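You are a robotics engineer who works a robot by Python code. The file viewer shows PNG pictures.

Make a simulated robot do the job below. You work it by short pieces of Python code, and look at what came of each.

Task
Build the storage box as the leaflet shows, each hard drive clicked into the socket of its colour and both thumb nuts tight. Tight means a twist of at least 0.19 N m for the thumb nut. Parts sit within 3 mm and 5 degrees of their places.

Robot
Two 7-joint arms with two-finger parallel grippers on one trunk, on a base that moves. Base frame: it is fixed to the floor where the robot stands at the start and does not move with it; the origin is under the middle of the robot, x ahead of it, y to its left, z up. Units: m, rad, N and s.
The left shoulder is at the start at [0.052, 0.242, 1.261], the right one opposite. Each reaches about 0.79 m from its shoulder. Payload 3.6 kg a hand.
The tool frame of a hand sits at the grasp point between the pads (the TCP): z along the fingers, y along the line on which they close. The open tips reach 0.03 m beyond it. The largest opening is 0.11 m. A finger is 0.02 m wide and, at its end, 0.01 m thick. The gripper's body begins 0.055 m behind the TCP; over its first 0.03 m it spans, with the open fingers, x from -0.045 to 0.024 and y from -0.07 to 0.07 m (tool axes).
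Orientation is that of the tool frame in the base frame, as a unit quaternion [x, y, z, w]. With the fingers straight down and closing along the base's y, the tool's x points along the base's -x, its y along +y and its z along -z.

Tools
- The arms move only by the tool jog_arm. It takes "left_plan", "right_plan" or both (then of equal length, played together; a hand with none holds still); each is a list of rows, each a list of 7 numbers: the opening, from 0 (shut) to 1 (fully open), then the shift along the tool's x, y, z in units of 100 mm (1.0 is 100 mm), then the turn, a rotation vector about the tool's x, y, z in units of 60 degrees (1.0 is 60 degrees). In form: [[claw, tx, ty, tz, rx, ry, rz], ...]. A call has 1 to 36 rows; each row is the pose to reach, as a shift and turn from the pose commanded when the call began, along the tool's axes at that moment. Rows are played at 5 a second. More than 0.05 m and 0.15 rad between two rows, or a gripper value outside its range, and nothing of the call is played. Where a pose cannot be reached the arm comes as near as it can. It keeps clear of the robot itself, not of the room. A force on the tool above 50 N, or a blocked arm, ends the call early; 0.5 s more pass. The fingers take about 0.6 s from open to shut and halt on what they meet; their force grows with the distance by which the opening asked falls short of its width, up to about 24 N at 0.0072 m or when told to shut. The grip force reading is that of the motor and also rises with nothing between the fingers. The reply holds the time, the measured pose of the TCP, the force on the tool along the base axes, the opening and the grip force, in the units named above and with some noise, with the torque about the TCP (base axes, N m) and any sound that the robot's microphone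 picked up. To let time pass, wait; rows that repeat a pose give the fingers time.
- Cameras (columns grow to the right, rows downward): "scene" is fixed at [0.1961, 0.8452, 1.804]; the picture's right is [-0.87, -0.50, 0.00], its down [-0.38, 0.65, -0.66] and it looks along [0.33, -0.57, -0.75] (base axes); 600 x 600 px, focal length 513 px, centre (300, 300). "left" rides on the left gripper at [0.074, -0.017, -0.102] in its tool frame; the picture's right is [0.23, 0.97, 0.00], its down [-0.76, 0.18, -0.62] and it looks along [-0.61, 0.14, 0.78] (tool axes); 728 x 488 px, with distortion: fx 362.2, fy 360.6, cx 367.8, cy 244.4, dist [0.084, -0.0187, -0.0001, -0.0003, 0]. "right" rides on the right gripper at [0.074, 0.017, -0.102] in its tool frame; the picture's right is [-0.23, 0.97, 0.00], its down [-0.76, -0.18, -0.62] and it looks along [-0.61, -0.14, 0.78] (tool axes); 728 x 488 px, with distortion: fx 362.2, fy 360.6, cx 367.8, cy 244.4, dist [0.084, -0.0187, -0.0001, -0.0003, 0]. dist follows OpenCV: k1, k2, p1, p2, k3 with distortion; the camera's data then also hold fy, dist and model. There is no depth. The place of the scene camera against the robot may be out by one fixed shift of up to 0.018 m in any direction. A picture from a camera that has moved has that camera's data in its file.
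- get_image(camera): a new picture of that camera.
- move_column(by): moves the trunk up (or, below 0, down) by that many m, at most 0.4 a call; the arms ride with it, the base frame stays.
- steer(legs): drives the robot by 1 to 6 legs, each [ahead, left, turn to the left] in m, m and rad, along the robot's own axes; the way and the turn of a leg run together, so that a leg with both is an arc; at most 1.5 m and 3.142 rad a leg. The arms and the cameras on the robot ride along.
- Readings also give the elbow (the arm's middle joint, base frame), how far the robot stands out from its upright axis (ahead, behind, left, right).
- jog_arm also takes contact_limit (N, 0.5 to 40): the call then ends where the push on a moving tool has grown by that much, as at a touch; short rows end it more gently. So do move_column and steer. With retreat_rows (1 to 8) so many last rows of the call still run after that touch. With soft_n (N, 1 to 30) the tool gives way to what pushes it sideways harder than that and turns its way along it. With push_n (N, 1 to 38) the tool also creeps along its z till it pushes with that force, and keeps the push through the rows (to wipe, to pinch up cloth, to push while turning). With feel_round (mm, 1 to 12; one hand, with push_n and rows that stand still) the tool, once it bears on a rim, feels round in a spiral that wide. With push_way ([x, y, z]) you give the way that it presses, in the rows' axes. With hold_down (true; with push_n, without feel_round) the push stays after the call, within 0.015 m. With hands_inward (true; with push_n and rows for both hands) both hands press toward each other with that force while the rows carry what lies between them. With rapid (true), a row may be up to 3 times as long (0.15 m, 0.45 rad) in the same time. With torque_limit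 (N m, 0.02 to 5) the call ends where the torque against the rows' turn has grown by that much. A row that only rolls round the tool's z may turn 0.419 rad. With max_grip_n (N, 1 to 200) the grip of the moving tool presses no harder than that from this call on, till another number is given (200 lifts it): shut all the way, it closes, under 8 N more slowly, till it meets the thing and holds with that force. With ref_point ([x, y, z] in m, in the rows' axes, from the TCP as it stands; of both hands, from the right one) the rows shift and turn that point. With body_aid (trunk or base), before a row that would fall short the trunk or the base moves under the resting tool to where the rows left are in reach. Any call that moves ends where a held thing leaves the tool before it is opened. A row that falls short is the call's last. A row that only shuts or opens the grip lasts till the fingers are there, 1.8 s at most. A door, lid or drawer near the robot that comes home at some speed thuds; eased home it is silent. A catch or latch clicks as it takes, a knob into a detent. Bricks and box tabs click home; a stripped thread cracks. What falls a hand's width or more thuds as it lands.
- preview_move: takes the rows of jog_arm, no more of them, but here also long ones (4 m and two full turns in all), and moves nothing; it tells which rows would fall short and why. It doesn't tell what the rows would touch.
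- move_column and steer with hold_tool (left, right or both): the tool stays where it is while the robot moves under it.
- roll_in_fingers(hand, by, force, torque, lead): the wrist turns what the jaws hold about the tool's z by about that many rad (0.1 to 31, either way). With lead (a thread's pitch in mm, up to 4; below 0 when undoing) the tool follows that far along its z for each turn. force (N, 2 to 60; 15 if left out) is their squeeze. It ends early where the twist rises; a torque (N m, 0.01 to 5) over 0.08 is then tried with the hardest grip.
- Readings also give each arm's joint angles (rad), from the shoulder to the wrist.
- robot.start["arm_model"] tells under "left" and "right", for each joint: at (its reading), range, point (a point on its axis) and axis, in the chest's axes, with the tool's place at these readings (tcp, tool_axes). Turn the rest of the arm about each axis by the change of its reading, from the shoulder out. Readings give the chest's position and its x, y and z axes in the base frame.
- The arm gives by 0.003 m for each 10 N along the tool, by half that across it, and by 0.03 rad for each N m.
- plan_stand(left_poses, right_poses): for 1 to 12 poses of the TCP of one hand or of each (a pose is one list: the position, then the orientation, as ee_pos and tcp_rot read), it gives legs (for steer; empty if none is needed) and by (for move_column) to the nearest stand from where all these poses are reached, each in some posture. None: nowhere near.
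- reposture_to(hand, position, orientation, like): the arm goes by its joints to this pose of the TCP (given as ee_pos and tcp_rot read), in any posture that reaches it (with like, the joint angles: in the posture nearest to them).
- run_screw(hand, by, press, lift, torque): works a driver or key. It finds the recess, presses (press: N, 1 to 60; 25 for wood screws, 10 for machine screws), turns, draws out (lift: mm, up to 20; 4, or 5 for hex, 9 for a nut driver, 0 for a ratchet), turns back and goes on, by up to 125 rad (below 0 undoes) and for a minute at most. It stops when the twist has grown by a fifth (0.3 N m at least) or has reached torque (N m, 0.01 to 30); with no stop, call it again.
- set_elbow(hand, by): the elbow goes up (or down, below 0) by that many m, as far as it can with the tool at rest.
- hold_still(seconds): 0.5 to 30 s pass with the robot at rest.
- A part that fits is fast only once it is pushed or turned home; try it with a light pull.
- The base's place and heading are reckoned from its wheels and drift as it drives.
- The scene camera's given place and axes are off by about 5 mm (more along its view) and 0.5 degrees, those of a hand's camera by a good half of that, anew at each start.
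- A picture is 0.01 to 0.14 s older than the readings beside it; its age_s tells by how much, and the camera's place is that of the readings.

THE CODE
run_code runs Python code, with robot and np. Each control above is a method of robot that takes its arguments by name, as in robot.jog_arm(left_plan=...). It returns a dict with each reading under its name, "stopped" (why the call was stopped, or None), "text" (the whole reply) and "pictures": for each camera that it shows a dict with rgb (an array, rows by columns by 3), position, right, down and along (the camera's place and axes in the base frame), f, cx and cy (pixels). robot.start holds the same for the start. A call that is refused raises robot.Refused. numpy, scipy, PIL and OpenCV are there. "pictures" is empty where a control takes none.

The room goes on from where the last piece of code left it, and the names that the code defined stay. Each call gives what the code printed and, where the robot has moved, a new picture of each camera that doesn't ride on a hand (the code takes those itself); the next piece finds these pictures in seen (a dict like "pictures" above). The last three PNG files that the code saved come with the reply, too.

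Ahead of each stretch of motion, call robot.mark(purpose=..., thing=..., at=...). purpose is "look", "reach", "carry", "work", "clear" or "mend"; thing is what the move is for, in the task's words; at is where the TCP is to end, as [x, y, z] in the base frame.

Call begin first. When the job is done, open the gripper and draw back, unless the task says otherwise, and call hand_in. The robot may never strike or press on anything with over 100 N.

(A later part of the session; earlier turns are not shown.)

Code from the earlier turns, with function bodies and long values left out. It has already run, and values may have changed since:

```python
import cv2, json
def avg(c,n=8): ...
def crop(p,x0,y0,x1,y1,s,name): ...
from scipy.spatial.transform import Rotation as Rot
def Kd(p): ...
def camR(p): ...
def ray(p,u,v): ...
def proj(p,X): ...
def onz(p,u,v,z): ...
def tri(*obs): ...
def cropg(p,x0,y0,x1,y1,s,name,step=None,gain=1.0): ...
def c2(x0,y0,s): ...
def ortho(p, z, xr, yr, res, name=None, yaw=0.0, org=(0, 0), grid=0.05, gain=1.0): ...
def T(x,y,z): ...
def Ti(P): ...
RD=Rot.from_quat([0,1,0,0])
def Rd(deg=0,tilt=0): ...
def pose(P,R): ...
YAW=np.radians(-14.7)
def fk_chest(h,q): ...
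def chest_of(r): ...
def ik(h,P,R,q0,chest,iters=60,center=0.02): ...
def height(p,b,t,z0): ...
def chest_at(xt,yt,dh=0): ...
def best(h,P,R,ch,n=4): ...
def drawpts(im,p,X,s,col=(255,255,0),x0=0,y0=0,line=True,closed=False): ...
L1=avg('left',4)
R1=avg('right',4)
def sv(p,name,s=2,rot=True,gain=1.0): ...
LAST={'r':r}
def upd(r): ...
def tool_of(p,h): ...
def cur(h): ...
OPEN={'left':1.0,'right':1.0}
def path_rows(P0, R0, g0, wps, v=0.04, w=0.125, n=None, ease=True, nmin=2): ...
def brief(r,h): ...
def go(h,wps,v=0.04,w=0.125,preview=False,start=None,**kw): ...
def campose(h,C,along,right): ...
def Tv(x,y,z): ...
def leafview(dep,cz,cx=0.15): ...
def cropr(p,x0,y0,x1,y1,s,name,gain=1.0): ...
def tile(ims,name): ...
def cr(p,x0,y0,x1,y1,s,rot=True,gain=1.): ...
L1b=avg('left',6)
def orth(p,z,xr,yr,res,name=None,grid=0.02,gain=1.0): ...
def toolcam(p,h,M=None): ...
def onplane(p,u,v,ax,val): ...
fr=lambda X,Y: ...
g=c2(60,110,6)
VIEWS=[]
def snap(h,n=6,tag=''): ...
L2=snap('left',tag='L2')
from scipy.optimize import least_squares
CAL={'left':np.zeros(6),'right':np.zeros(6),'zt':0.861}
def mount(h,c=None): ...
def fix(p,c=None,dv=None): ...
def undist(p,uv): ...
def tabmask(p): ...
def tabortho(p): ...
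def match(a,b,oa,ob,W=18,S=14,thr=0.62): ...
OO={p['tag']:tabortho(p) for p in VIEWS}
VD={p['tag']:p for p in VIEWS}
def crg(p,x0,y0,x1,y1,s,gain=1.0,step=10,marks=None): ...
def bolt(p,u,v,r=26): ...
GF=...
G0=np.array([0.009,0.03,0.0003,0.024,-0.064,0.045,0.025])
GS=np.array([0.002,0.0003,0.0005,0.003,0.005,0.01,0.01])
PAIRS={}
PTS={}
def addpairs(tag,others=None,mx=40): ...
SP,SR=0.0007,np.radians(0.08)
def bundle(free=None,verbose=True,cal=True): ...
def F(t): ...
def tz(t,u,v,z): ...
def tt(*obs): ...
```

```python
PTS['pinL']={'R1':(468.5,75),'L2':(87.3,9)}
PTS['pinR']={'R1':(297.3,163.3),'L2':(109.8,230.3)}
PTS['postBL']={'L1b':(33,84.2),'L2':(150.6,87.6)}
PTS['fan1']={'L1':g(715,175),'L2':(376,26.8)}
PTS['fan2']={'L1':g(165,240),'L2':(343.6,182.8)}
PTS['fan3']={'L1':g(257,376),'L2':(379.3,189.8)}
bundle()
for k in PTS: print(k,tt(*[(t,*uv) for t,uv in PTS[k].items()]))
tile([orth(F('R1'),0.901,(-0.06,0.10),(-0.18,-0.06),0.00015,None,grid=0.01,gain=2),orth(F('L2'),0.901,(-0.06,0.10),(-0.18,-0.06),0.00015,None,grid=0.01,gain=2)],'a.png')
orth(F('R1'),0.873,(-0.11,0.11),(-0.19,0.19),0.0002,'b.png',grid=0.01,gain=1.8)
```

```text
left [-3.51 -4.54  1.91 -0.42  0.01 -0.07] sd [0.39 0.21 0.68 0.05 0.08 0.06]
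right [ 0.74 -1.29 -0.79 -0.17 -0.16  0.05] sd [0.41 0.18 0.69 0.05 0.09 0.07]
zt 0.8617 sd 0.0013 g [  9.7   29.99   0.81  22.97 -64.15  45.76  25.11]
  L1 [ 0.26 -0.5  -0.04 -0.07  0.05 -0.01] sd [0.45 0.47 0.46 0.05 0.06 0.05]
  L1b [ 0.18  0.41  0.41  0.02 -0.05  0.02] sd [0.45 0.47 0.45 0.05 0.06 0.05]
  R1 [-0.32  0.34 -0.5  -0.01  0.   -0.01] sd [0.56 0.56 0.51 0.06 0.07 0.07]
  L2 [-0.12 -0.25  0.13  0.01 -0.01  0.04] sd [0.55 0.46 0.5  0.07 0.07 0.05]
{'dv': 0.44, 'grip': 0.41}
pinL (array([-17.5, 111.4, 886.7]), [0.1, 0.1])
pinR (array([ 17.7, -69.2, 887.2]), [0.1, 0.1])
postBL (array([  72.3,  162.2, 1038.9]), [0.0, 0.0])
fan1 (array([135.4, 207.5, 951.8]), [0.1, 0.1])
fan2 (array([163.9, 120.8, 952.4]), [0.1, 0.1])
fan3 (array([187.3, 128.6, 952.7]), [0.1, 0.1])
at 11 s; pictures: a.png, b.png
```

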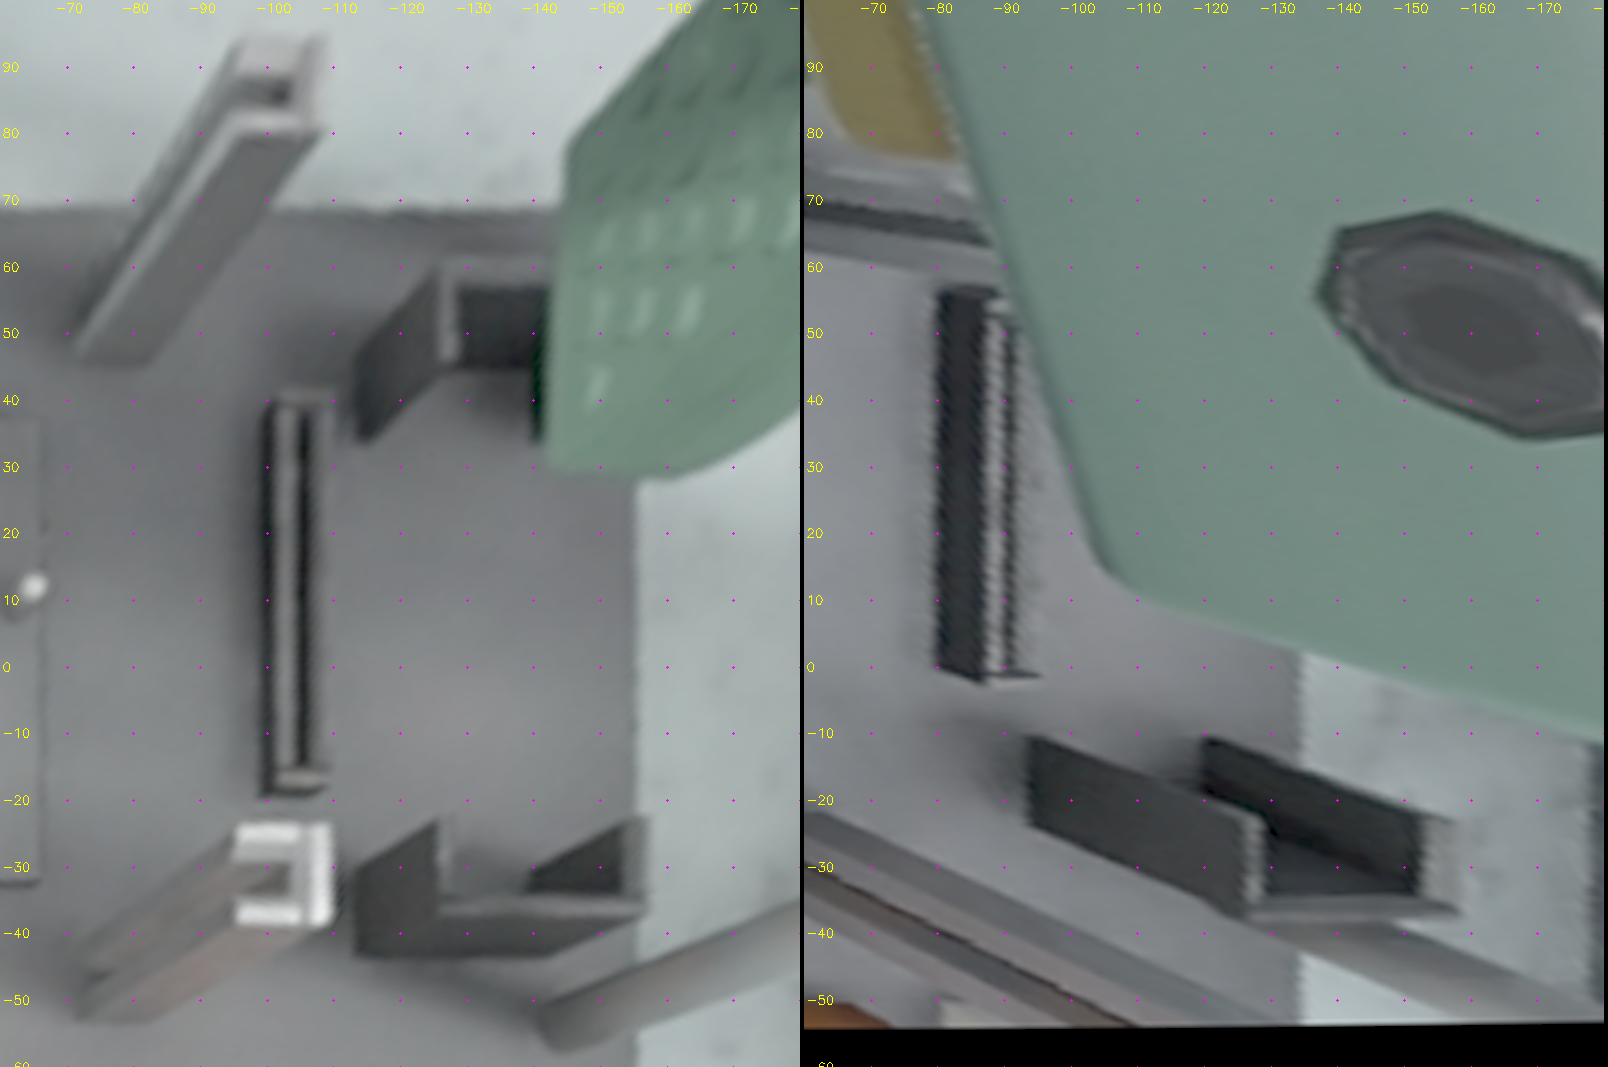

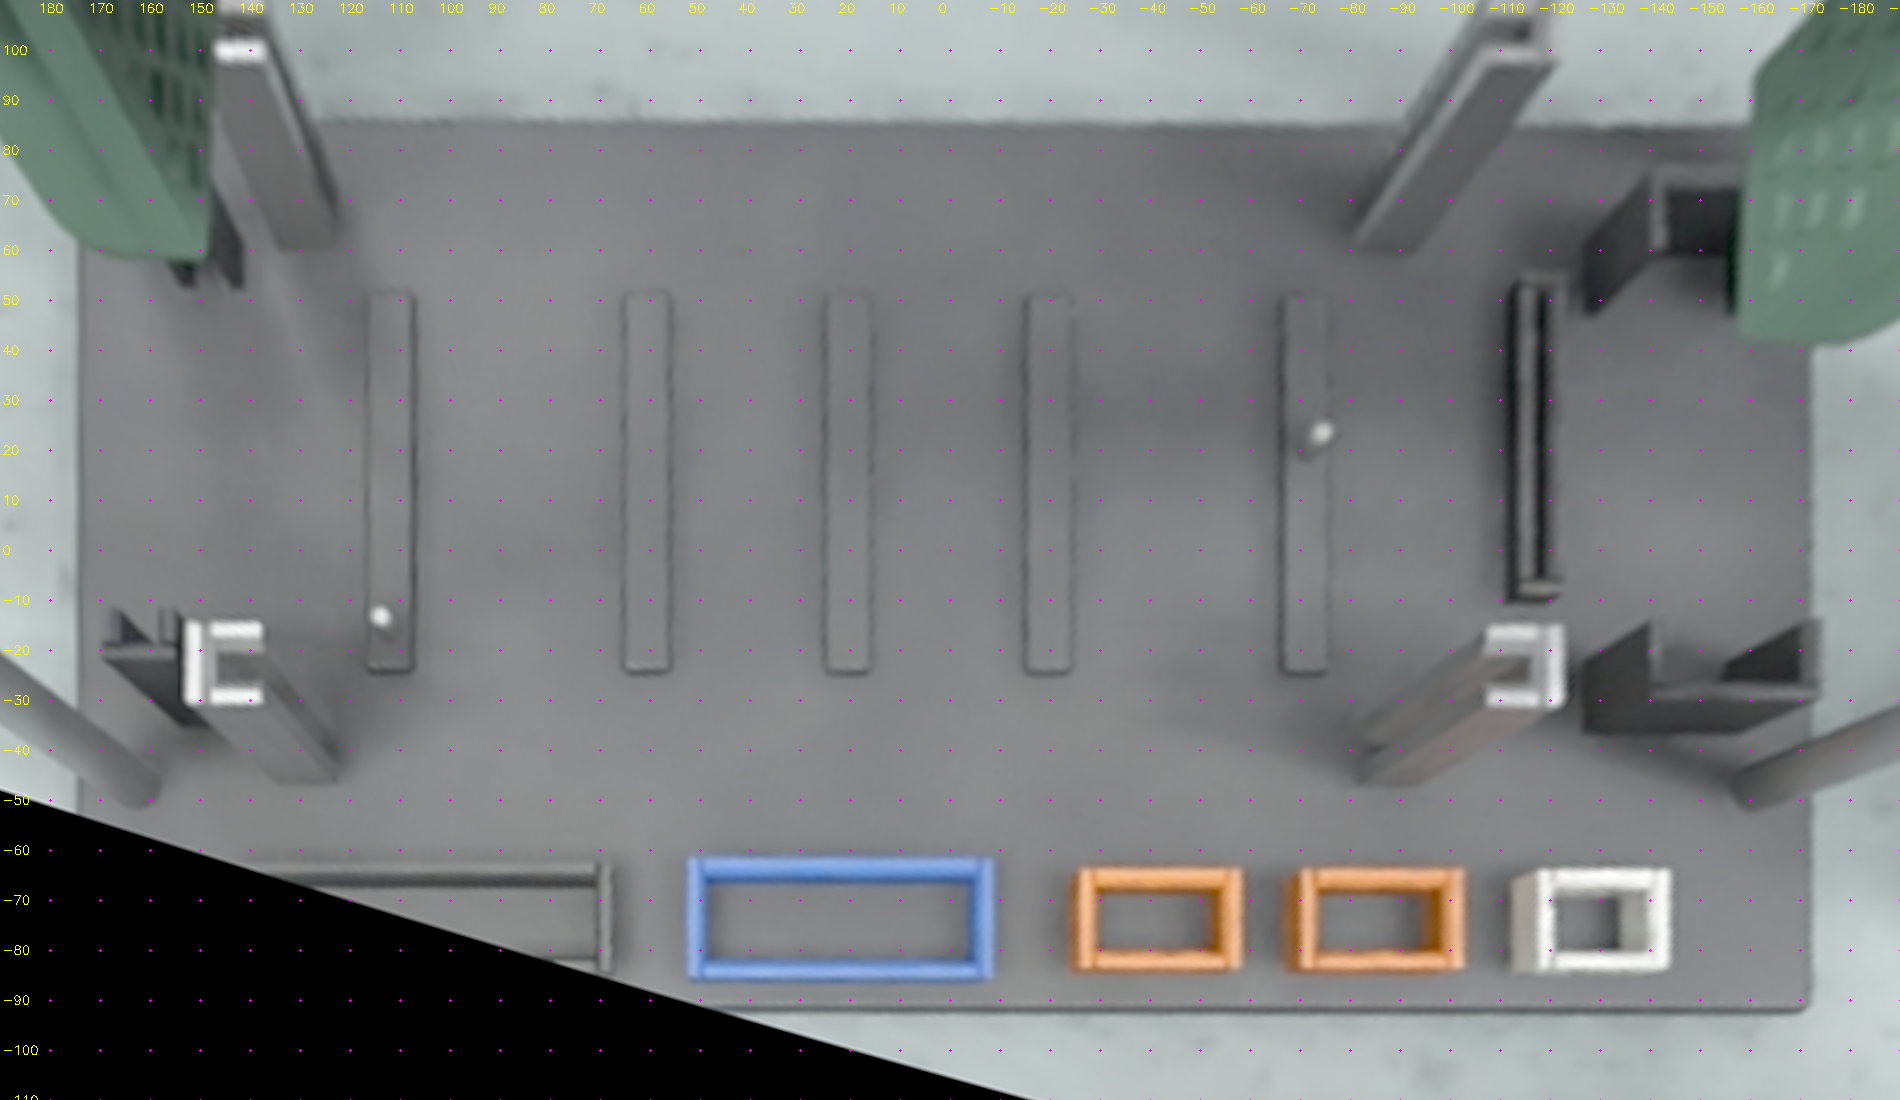

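```python
def est(p):
    p=VD[p] if isinstance(p,str) else p
    if 'tool' not in p: p['tool']=tool_of(p,p['hand'])
    dv=p.get('dv',np.zeros(6)); return p['tool'][0]+dv[:3],Rot.from_rotvec(dv[3:])*p['tool'][1]
def show(P_,R_): return (Ti(P_)*1000).round(2),(Rot.from_euler('z',-YAW)*R_*RD.inv()).as_euler('ZYX',degrees=True).round(2)
CMD={}
def Tm(x,y,z): return T(x/1000,y/1000,z/1000)
def mv(h,wps,start=None,grip=None,v=0.04,w=0.125,preview=False,hold=0,ease=True,**kw):
    P0,R0=start or CMD[h]
    rows=path_rows(P0,R0,OPEN[h],wps,v,w,ease=ease) if wps else []
    last=rows[-1] if rows else [OPEN[h],0,0,0,0,0,0]
    if grip is not None: rows.append([grip]+last[1:]); last=rows[-1]
    rows+= [list(last) for _ in range(hold)]
    if preview:
        print(len(rows),robot.preview_move(**{h+'_plan':rows})['text']); return
    r=upd(robot.jog_arm(**{h+'_plan':rows},**kw)); OPEN[h]=last[0]; brief(r,h)
    if r['stopped'] or 'push_n' in kw or 'soft_n' in kw: CMD[h]=cur(h)
    elif wps: CMD[h]=(np.array(wps[-1][0]),wps[-1][1])
    else: CMD[h]=(P0,R0)
    return r
print(show(*est('L2')))
robot.mark(purpose='reach',thing='fan',at=Tm(161.2,168.2,954).tolist())
r=mv('left',[(Tm(161.2,168.2,1020),Rd(-71.8),0.5),(Tm(161.2,168.2,954),Rd(-71.8),0.4)],start=est('L2'),grip=0.0,v=0.03)
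L3=snap('left',tag='L3'); sv(L3,'a.png',2,rot=False,gain=1.2); print(show(*est(L3)))
```

```text
(array([ 156.67,  170.57, 1070.54]), array([-72.1 ,   0.15,  -0.04]))
t=13.1 left T=[160.6683 169.4162 952.8   ] ypr=[-71.8   0.1  -0.2] F=[0.6, 0.2, 0.3] M=[0.0, -0.01, -0.03] w=0.0245 gf=24.4 q=[0.948, 0.557, -0.906, 1.635, 1.806, -2.271, 0.426] stopped=None
   >> left joints allow a turn about the tool's z of: [3.491, -2.618]
(array([160.09, 168.58, 954.05]), array([-71.82,  -0.07,  -0.14]))
at 13 s; pictures: scene, a.png
```

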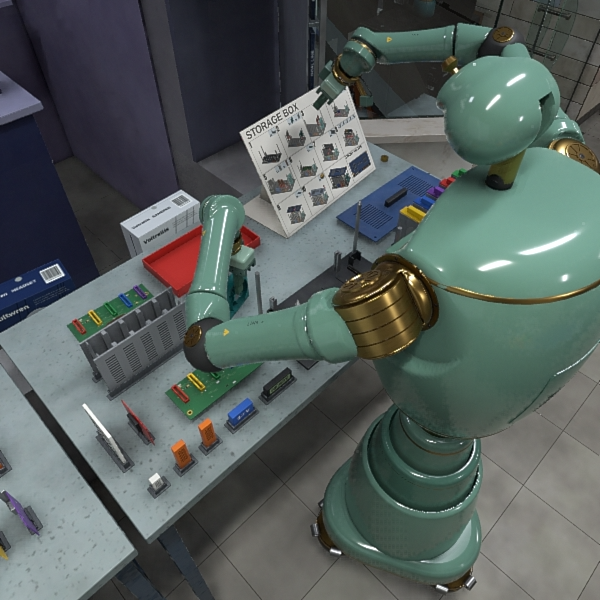

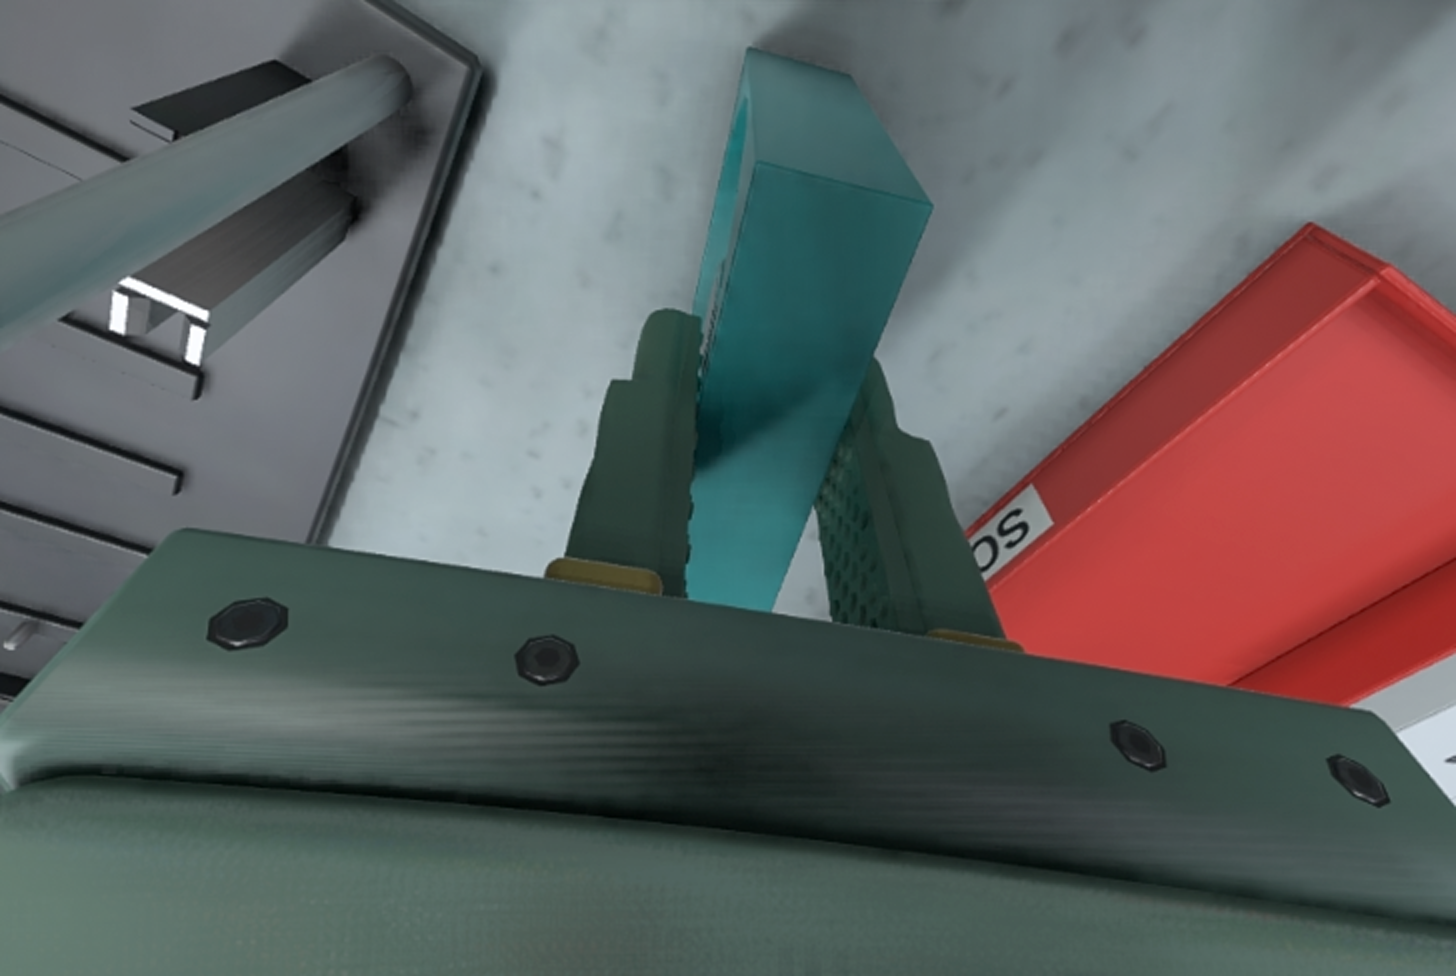

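```python
from scipy.ndimage import map_coordinates
def FT(p):
    p=VD[p] if isinstance(p,str) else p
    return toolcam(p,p['hand'],mount(p['hand']))
def edge_pts(q,A,B,rng=3.0,n=None,pol=0,minmag=3.):
    a,b=proj(q,[A,B]); Ln=np.linalg.norm(b-a); n=n or int(np.clip(Ln/3,3,25))
    ts=(np.arange(n)+.5)/n; X=np.array(A)+np.outer(ts,np.array(B)-np.array(A)); uv=proj(q,X)
    d=proj(q,X+(np.array(B)-np.array(A))*0.01)-uv; d/=np.linalg.norm(d,axis=1,keepdims=True); nr=np.c_[-d[:,1],d[:,0]]
    if 'sm' not in q: q['sm']=cv2.GaussianBlur(np.sqrt(q['rgb'].astype(np.float32)*255),(0,0),0.5)
    s=np.arange(-rng-.5,rng+.51,.25); out=[]
    for k in range(n):
        if not(3<uv[k,0]<724 and 3<uv[k,1]<484): continue
        pr=0
        for o in(-1,0,1):
            pp=uv[k]+o*d[k]+np.outer(s,nr[k]); pr=pr+np.stack([map_coordinates(q['sm'][...,c],[pp[:,1],pp[:,0]],order=1) for c in range(3)],1)/3
        gr=pr[4:]-pr[:-4]; gm=np.linalg.norm(gr,axis=1); ss=s[2:-2]
        if pol: gm=gm*(np.sign(gr.sum(1))==pol)
        i=gm.argmax()
        if gm[i]<minmag or i in(0,len(gm)-1): continue
        lo=i;hi=i
        while lo>0 and gm[lo-1]>0.6*gm[i] and gm[lo-1]<=gm[lo]*1.02: lo-=1
        while hi<len(gm)-1 and gm[hi+1]>0.6*gm[i] and gm[hi+1]<=gm[hi]*1.02: hi+=1
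        w_=gm[lo:hi+1]-0.6*gm[i]; off=(ss[lo:hi+1]*w_).sum()/w_.sum()
        out.append((ts[k],uv[k]+off*nr[k],nr[k]))
    return out
def fit_edges(cams,model,x0,sig,rngs=(4,2.5,1.5),verbose=True):
    # model(x)-> {cam key:[(A,B) or (A,B,pol)]} in metres in that camera's frame of reference
    x0=np.array(x0,float); x=x0.copy(); sig=np.array(sig,float)
    for rg in rngs:
        M=model(x); E={k:[edge_pts(cams[k],s[0],s[1],rg,pol=s[2] if len(s)>2 else 0) for s in M[k]] for k in M}
        def res(x,parts=False):
            M=model(x); o=[]
            for k in M:
                for s,e in zip(M[k],E[k]):
                    if not e: o.append(np.zeros(0)); continue
                    ts=np.array([z[0] for z in e]); uv=proj(cams[k],np.array(s[0])+np.outer(ts,np.array(s[1])-np.array(s[0])))
                    o.append(((uv-np.array([z[1] for z in e]))*np.array([z[2] for z in e])).sum(1))
            if parts: return o
            return np.r_[np.concatenate([e/0.25/np.sqrt(max(len(e),1)/2)/np.sqrt(1+(e/0.6)**2)**0.8 for e in o]),(x-x0)/sig]
        s=least_squares(res,x); x=s.x
    if verbose: print('fit',x.round(2),'sd',np.sqrt(np.diag(np.linalg.inv(s.jac.T@s.jac))).round(2),'\n  res',[(len(e),round(float(np.median(e)),2)) if len(e) else None for e in res(x,True)])
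    return x
def overlay(q,segs,x0,y0,x1,y1,s,gain=1.4,col=(255,255,0),step=10):
    c=crg(q,x0,y0,x1,y1,s,gain,step)
    for sg in segs:
        X=np.array(sg[0])+np.outer(np.linspace(0,1,8),np.array(sg[1])-np.array(sg[0])); drawpts(c,q,X,s,sg[3] if len(sg)>3 else col,x0,y0)
    return c
def rigid(x):  # x: tx,ty,tz mm, rx,ry,rz deg -> function mm -> m
    Rm=Rot.from_rotvec(np.radians(x[3:6])).as_matrix(); t=np.array(x[:3]); return lambda *p:(Rm@np.array(p,float)+t)/1000
def fanm(x):
    f=rigid(x); a,b,H=46,12.5,92
    return {'t':[(f(a,-b+1,0),f(a,b-1,0)),(f(a,-b+1,H),f(a,b-1,H)),(f(a,b,3),f(a,b,H-3)),(f(a,-b,3),f(a,-b,H-3)),(f(a-2,b,0),f(14,b,0)),(f(-25,b,0),f(-45,b,0))]}
q=FT('L3'); xf=fit_edges({'t':q},fanm,[0,0,1.5,0,0,0],[3,1,3,1,2,1])
tile([overlay(q,fanm(xf)['t'],330,10,490,320,4)],'a.png')
print(addpairs('L3')); bundle()
print(show(*est('L3')))
```

```text
Traceback (most recent call last):
  File "code29", line 54, in <module>
    q=FT('L3'); xf=fit_edges({'t':q},fanm,[0,0,1.5,0,0,0],[3,1,3,1,2,1])
  File "code29", line 4, in FT
    p=VD[p] if isinstance(p,str) else p
      ~~^^^
KeyError: 'L3'
at 13 s; pictures: none, as the robot has not moved
```

```python
def snap(h,n=6,tag='',reg=True):
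    p=avg(h,n); p['hand']=h; p['tag']=tag; p['open']=OPEN[h]; p['rd']=(LAST['r'].get(h+'_ee_pos'),LAST['r'].get(h+'_tcp_rot')); p['tool']=tool_of(p,h); VIEWS.append(p); VD[tag]=p; return p
VD['L3']=L3
q=FT('L3'); xf=fit_edges({'t':q},fanm,[0,0,1.5,0,0,0],[3,1,3,1,2,1])
tile([overlay(q,fanm(xf)['t'],330,10,490,320,4)],'a.png')
print(addpairs('L3')); bundle()
print(show(*est('L3')))
```

```text
fit [ 0.35 -0.71  0.15 -0.07 -0.02  0.18] sd [0.18 0.28 0.79 0.2  0.08 0.09] 
  res [(25, 0.05), (16, 0.01), (23, 0.19), (10, -0.23), (25, 0.13), (7, 0.01)]
{'L1': 10, 'L1b': 10, 'R1': 8, 'L2': 25}
left [-3.59 -4.55  2.02 -0.43  0.01 -0.08] sd [0.36 0.21 0.65 0.05 0.07 0.06]
right [ 0.67 -1.31 -0.69 -0.18 -0.15  0.05] sd [0.39 0.17 0.66 0.05 0.09 0.07]
zt 0.8613 sd 0.0010 g [  9.69  29.99   0.77  22.93 -64.06  45.74  25.1 ]
  L1 [ 0.12 -0.26 -0.17 -0.06  0.05 -0.04] sd [0.44 0.45 0.45 0.05 0.06 0.04]
  L1b [ 0.05  0.68  0.24  0.02 -0.06 -0.01] sd [0.44 0.44 0.44 0.05 0.06 0.04]
  R1 [-0.57  0.5  -0.81  0.01 -0.   -0.01] sd [0.54 0.51 0.49 0.06 0.07 0.07]
  L2 [-0.19 -0.05 -0.21  0.04  0.   -0.01] sd [0.44 0.39 0.39 0.06 0.07 0.04]
  L3 [ 0.59 -0.86  0.95 -0.03 -0.02  0.12] sd [0.45 0.4  0.47 0.07 0.07 0.05]
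{'dv': 0.65, 'grip': 0.42}
(array([160.88, 167.9 , 955.  ]), array([-71.69,  -0.1 ,  -0.12]))
at 13 s; pictures: a.png
```

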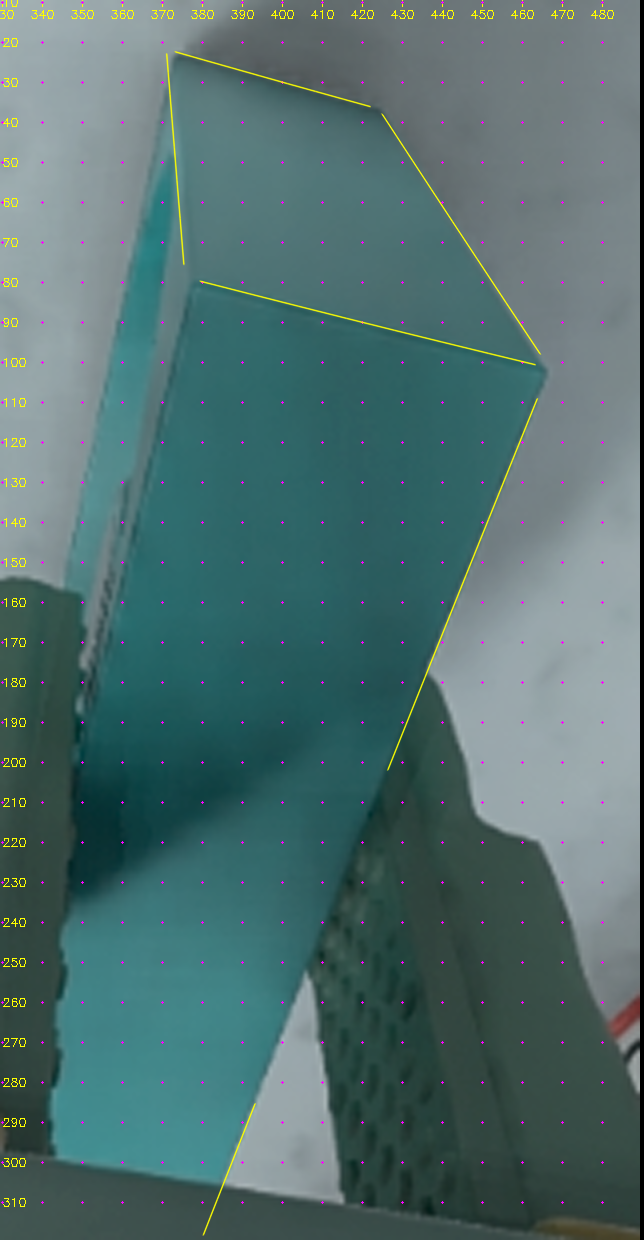

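```python
def fanm(x):
    f=rigid(x); a,b,H=46,x[6],92
    return {'t':[(f(a,-b+1,0),f(a,b-1,0)),(f(a,-b+2,H),f(a,b-1,H)),(f(a,b,3),f(a,b,H-3)),(f(a-2,-b,0),f(25,-b,0)),(f(a-2,b,0),f(14,b,0)),(f(-25,b,0),f(-35,b,0))]}
q=FT('L3'); xf=fit_edges({'t':q},fanm,[0,0,2.5,0,0,0,12.5],[3,1,1,.3,2,1,.2],rngs=(2.5,1.5,1.5))
tile([overlay(q,fanm(xf)['t'],330,10,490,320,4)],'a.png')
W=[(Tm(160,166,1000),Rd(-71),0),(Tm(148,105,1052),Rd(-55),0),(Tm(60,-10,1058),Rd(-20),0),(Tm(14,-112,1048),Rd(-2),0),(Tm(12.2,-141,1012),Rd(-0.15),0)]
mv('left',W,start=est('L3'),preview=True)
```

```text
fit [-0.17 -0.04  2.25  0.11  0.11  0.15 12.52] sd [0.19 0.18 0.81 0.17 0.07 0.09 0.1 ] 
  res [(25, 0.06), (16, 0.04), (23, 0.25), (22, 0.02), (24, 0.08), (6, 0.01)]
14 every row is in reach
at 13 s; pictures: scene, a.png
```

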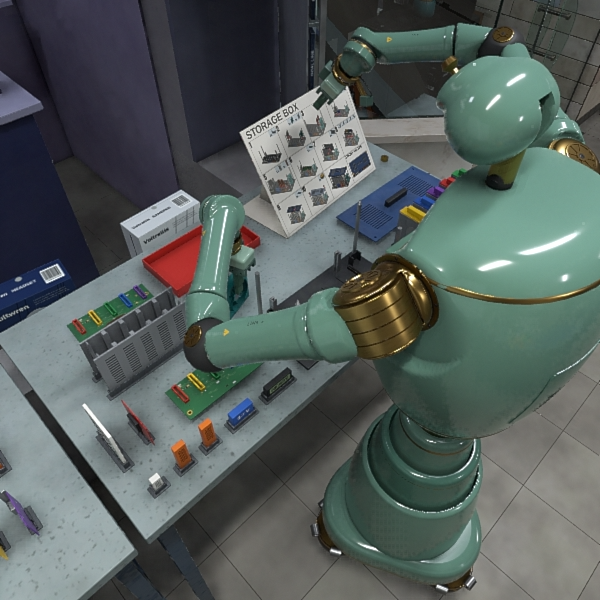

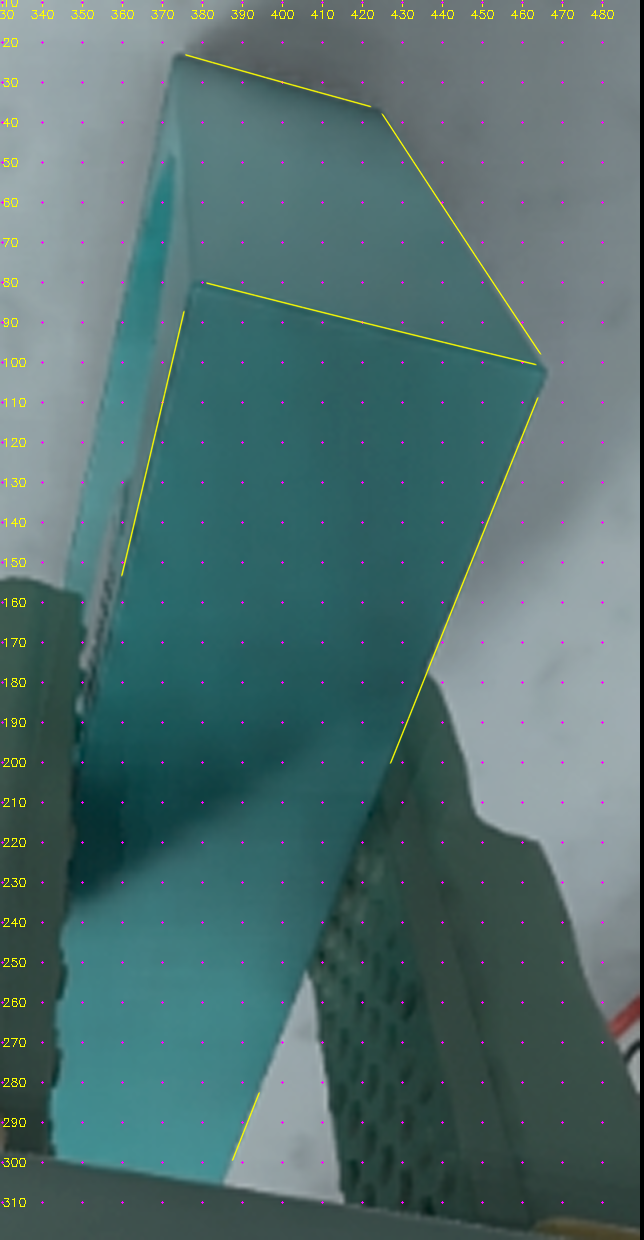

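```python
robot.mark(purpose='carry',thing='fan',at=Tm(12.2,-141,967).tolist())
r=mv('left',W,start=est('L3'))
L4=snap('left',tag='L4'); sv(L4,'a.png',2.5,rot=False,gain=1.5)
print(addpairs('L4')); bundle(); print(show(*est('L4')))
xf=fit_edges({'t':FT('L4')},fanm,xf,[3,1,1,.3,2,1,.2],rngs=(2.5,1.5,1.5))
```

```text
t=16.5 left T=[  11.3746 -142.2704 1010.1   ] ypr=[-0.5  0.   0. ] F=[0.7, -0.1, -0.7] M=[-0.01, 0.03, 0.01] w=0.0245 gf=24.2 q=[1.428, -0.134, -1.536, 1.532, 1.993, -1.993, 2.36] stopped=None
   >> left joints allow a turn about the tool's z of: [5.76, -0.698]
{'L1': 10, 'L1b': 10, 'R1': 13, 'L2': 9, 'L3': 3}
left [-3.52 -4.69  2.   -0.47 -0.01 -0.12] sd [0.35 0.18 0.64 0.04 0.06 0.05]
right [ 0.78 -1.26 -0.73 -0.17 -0.18  0.04] sd [0.38 0.17 0.65 0.05 0.08 0.06]
zt 0.8610 sd 0.0008 g [  9.7   29.99   0.81  22.87 -64.02  45.87  25.18]
  L1 [ 0.1  -0.28 -0.19 -0.08  0.06 -0.04] sd [0.43 0.44 0.44 0.05 0.06 0.04]
  L1b [ 0.04  0.67  0.2   0.01 -0.05 -0.01] sd [0.43 0.44 0.43 0.05 0.06 0.04]
  R1 [-0.43  0.34 -1.01  0.02 -0.    0.  ] sd [0.46 0.45 0.44 0.06 0.07 0.06]
  L2 [-0.01 -0.11 -0.35  0.06 -0.   -0.01] sd [0.42 0.37 0.36 0.06 0.07 0.04]
  L3 [ 0.86 -0.9   0.74 -0.03 -0.02  0.12] sd [0.41 0.37 0.39 0.07 0.07 0.05]
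  L4 [-0.56  0.28  0.61  0.06 -0.03  0.03] sd [0.51 0.56 0.47 0.06 0.07 0.06]
{'dv': 0.67, 'grip': 0.42}
(array([  11.88, -141.58, 1010.98]), array([-0.23, -0.21,  0.08]))
fit [-0.55  0.22  2.63 -0.04  0.29  0.03 12.41] sd [0.19 0.19 0.81 0.15 0.07 0.09 0.1 ] 
  res [(25, 0.01), (10, 0.0), (24, -0.05), (22, -0.0), (25, -0.01), (6, 0.03)]
at 17 s; pictures: scene, a.png
```

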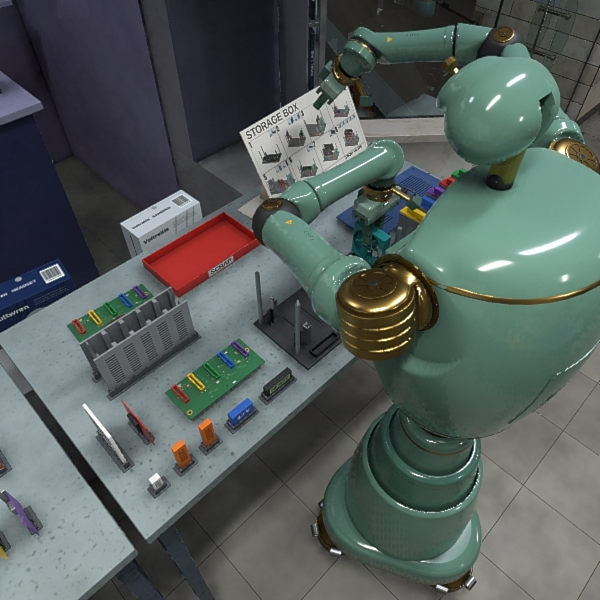

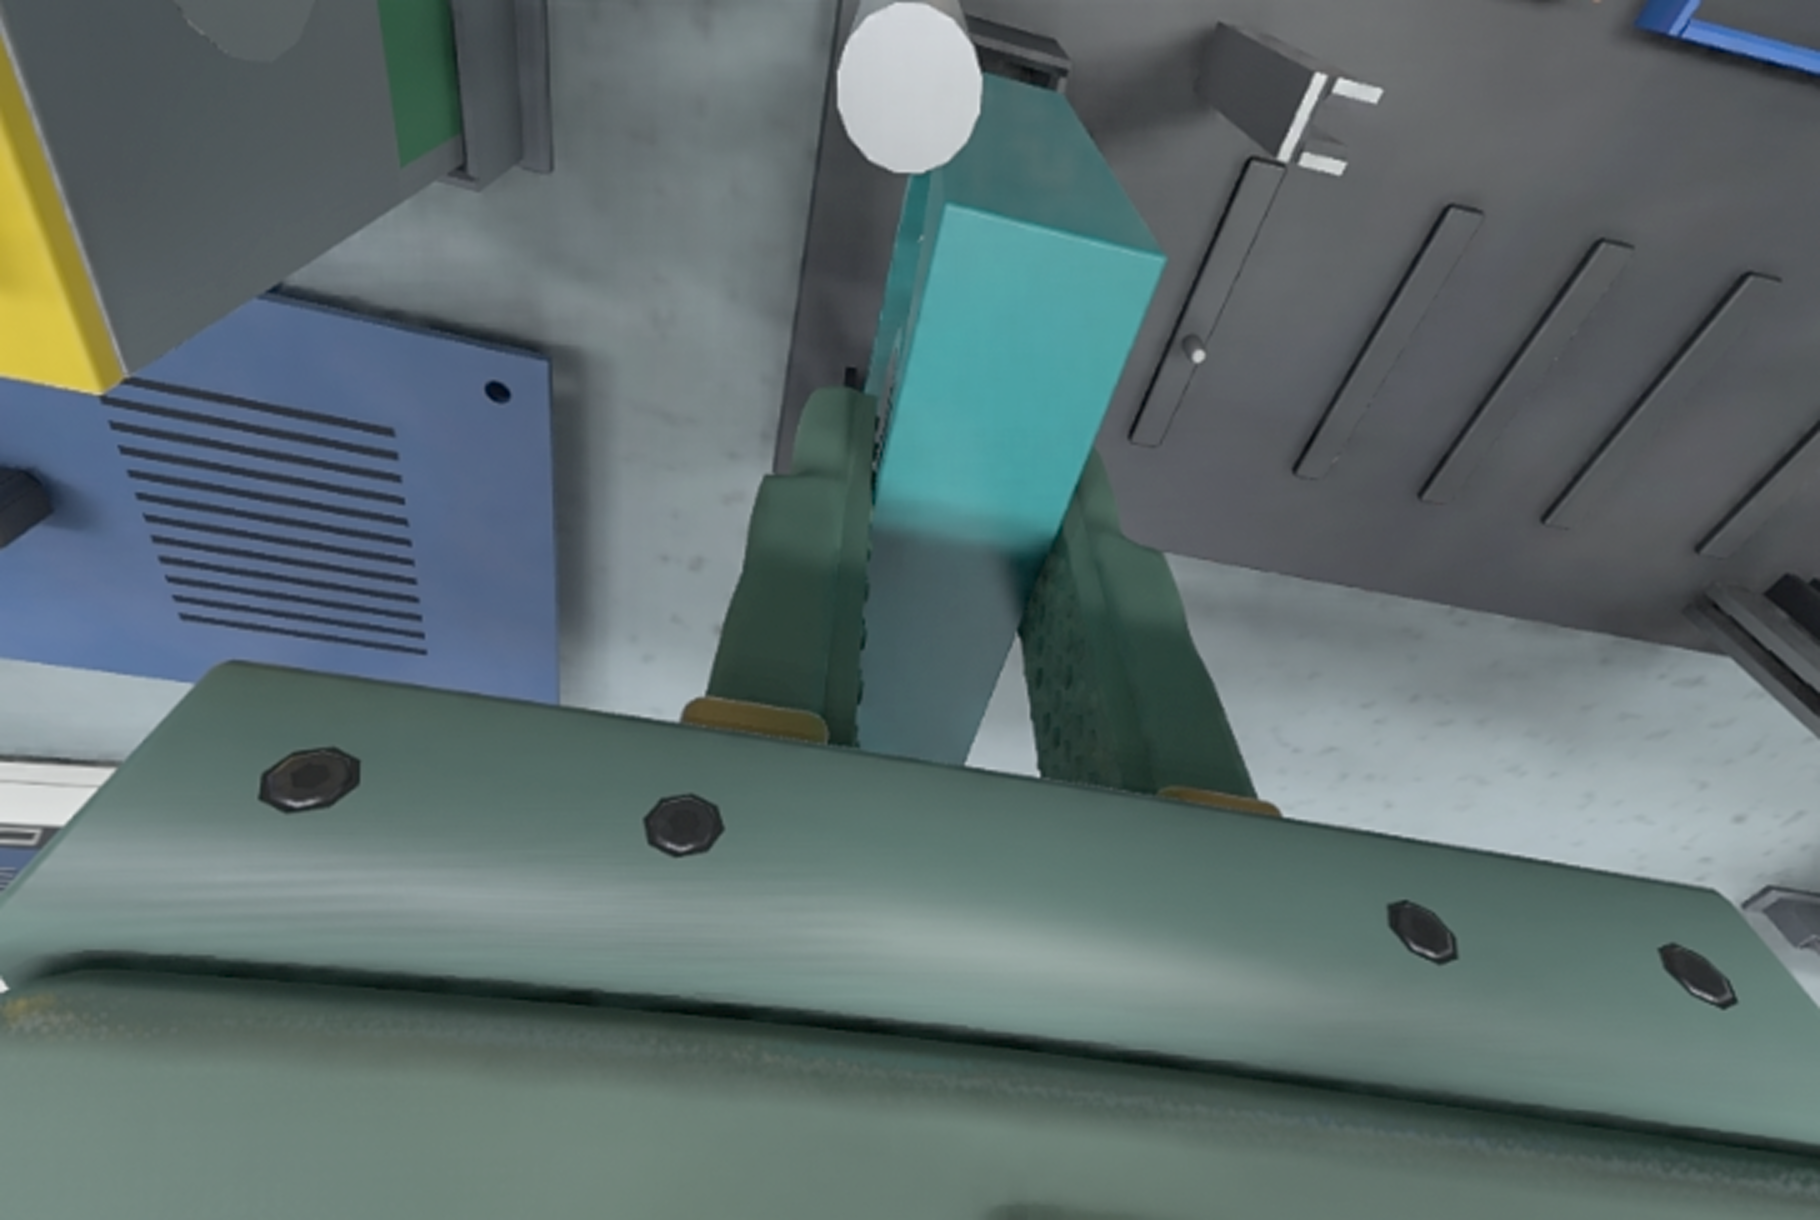

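```python
tile([crg(L4,375,0,445,50,12,1.8),crg(L4,460,5,565,80,9,1.5)],'a.png')
tile([orth(F('L4'),0.901,(-0.055,-0.01),(-0.165,-0.11),0.00007,None,grid=0.005,gain=2),orth(F('R1'),0.901,(-0.055,-0.01),(-0.165,-0.11),0.00007,None,grid=0.005,gain=2)],'b.png')
def inworld(tag,f,*pts):
    P_,R_=est(tag); return np.array([Ti(P_+R_.apply(f(*p)))*1000 for p in pts]).round(2)
print(inworld('L4',rigid(xf),(46,12.5,92),(46,-12.5,92),(-46,12.5,92),(-46,-12.5,92),(0,0,92)))
print('pinR',tz('L4',479.2,141.6,0.887),tt(('R1',297.3,163.3),('L2',109.8,230.3)),'post',tz('L4',363.6,34.6,1.039))
```

```text
[[ -33.62 -128.47  916.44]
 [ -33.73 -153.47  916.39]
 [  58.38 -128.88  916.32]
 [  58.27 -153.88  916.27]
 [  12.33 -141.17  916.35]]
pinR [ 17.6 -70.3 887. ] (array([ 17.8, -69.1, 886.2]), [0.2, 0.2]) post [ -47.7 -160.6 1039. ]
at 17 s; pictures: a.png, b.png
```

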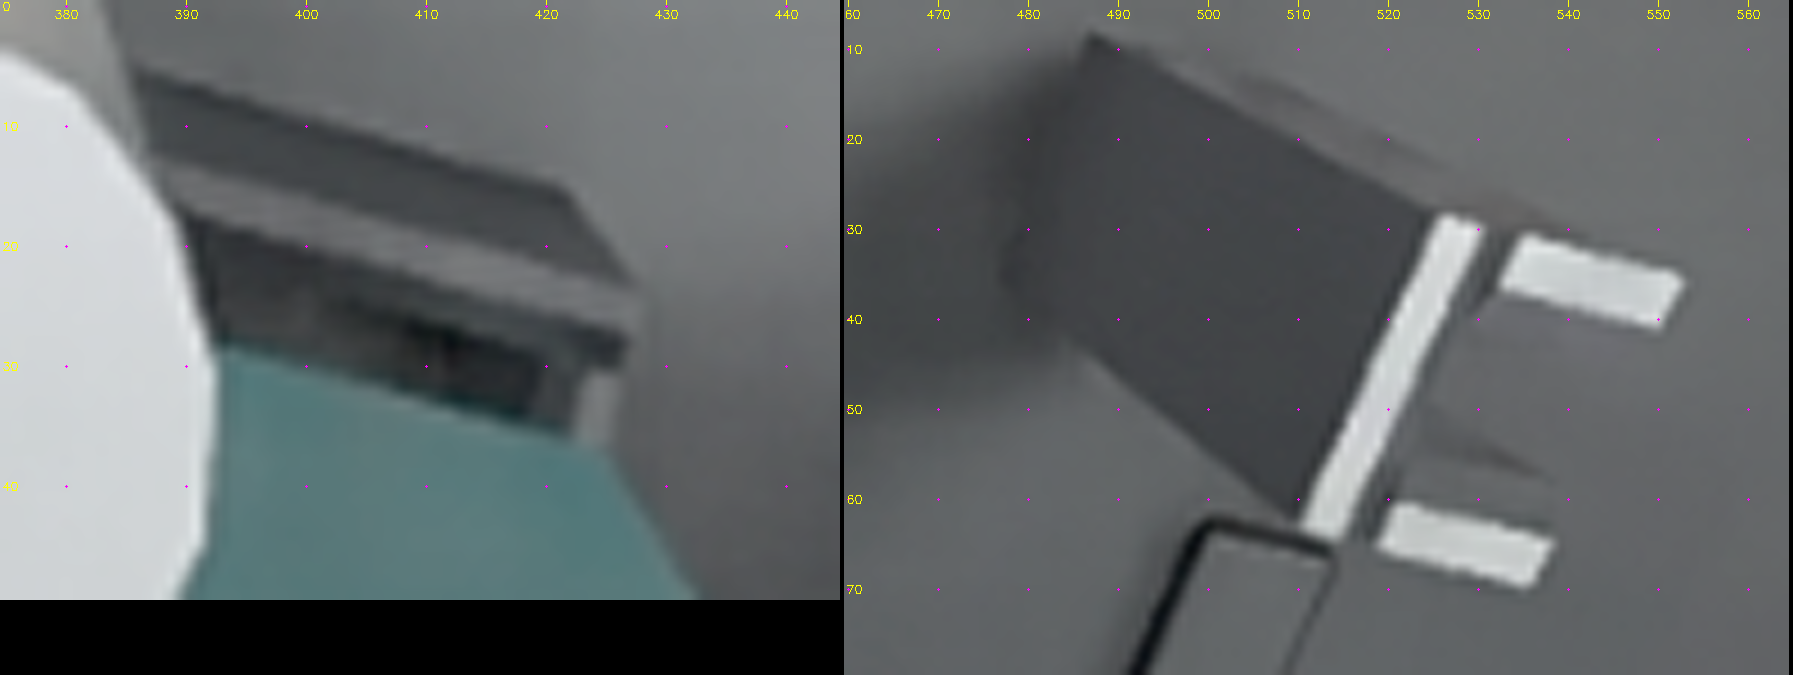

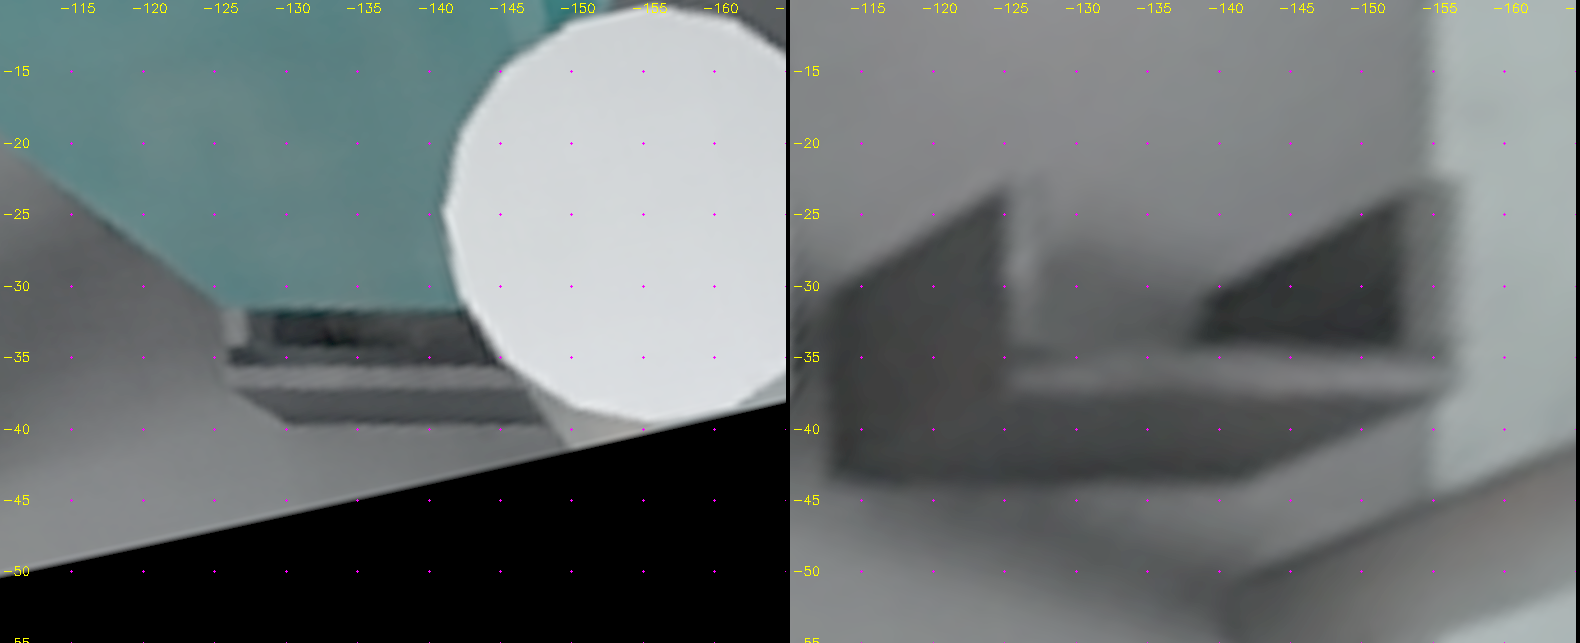

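```python
P0,R0=est('L4')
tg=P0+Tv(0,-0.0006,0)
r=mv('left',[(tg-[0,0,0.012],R0,0),(tg-[0,0,0.046],R0,0)],start=(P0,R0),v=0.012,contact_limit=8)
L5=snap('left',tag='L5'); sv(L5,'a.png',2,rot=False,gain=1.5); print(show(*est('L5')))
xf2=fit_edges({'t':FT('L5')},fanm,xf,[3,1,1,.3,2,1,.2],rngs=(2.5,1.5,1.5))
```

```text
t=18.7 left T=[  11.8534 -141.7313  965.7   ] ypr=[-0.1 -0.  -0.1] F=[-1.3, -0.9, 1.7] M=[-0.07, 0.18, 0.07] w=0.0245 gf=24.1 q=[1.33, -0.131, -1.574, 1.489, 1.866, -1.925, 2.29] stopped=None
   >> left joints allow a turn about the tool's z of: [5.411, -0.698]
(array([  12.31, -141.37,  964.35]), array([-0.18, -0.09, -0.21]))
fit [-0.54  0.16  2.45  0.09  0.49 -0.12 12.41] sd [0.22 0.36 0.91 0.17 0.08 0.09 0.2 ] 
  res [(16, 0.01), (9, 0.06), (20, 0.05), None, (25, 0.04), (6, 0.0)]
at 19 s; pictures: scene, a.png
```

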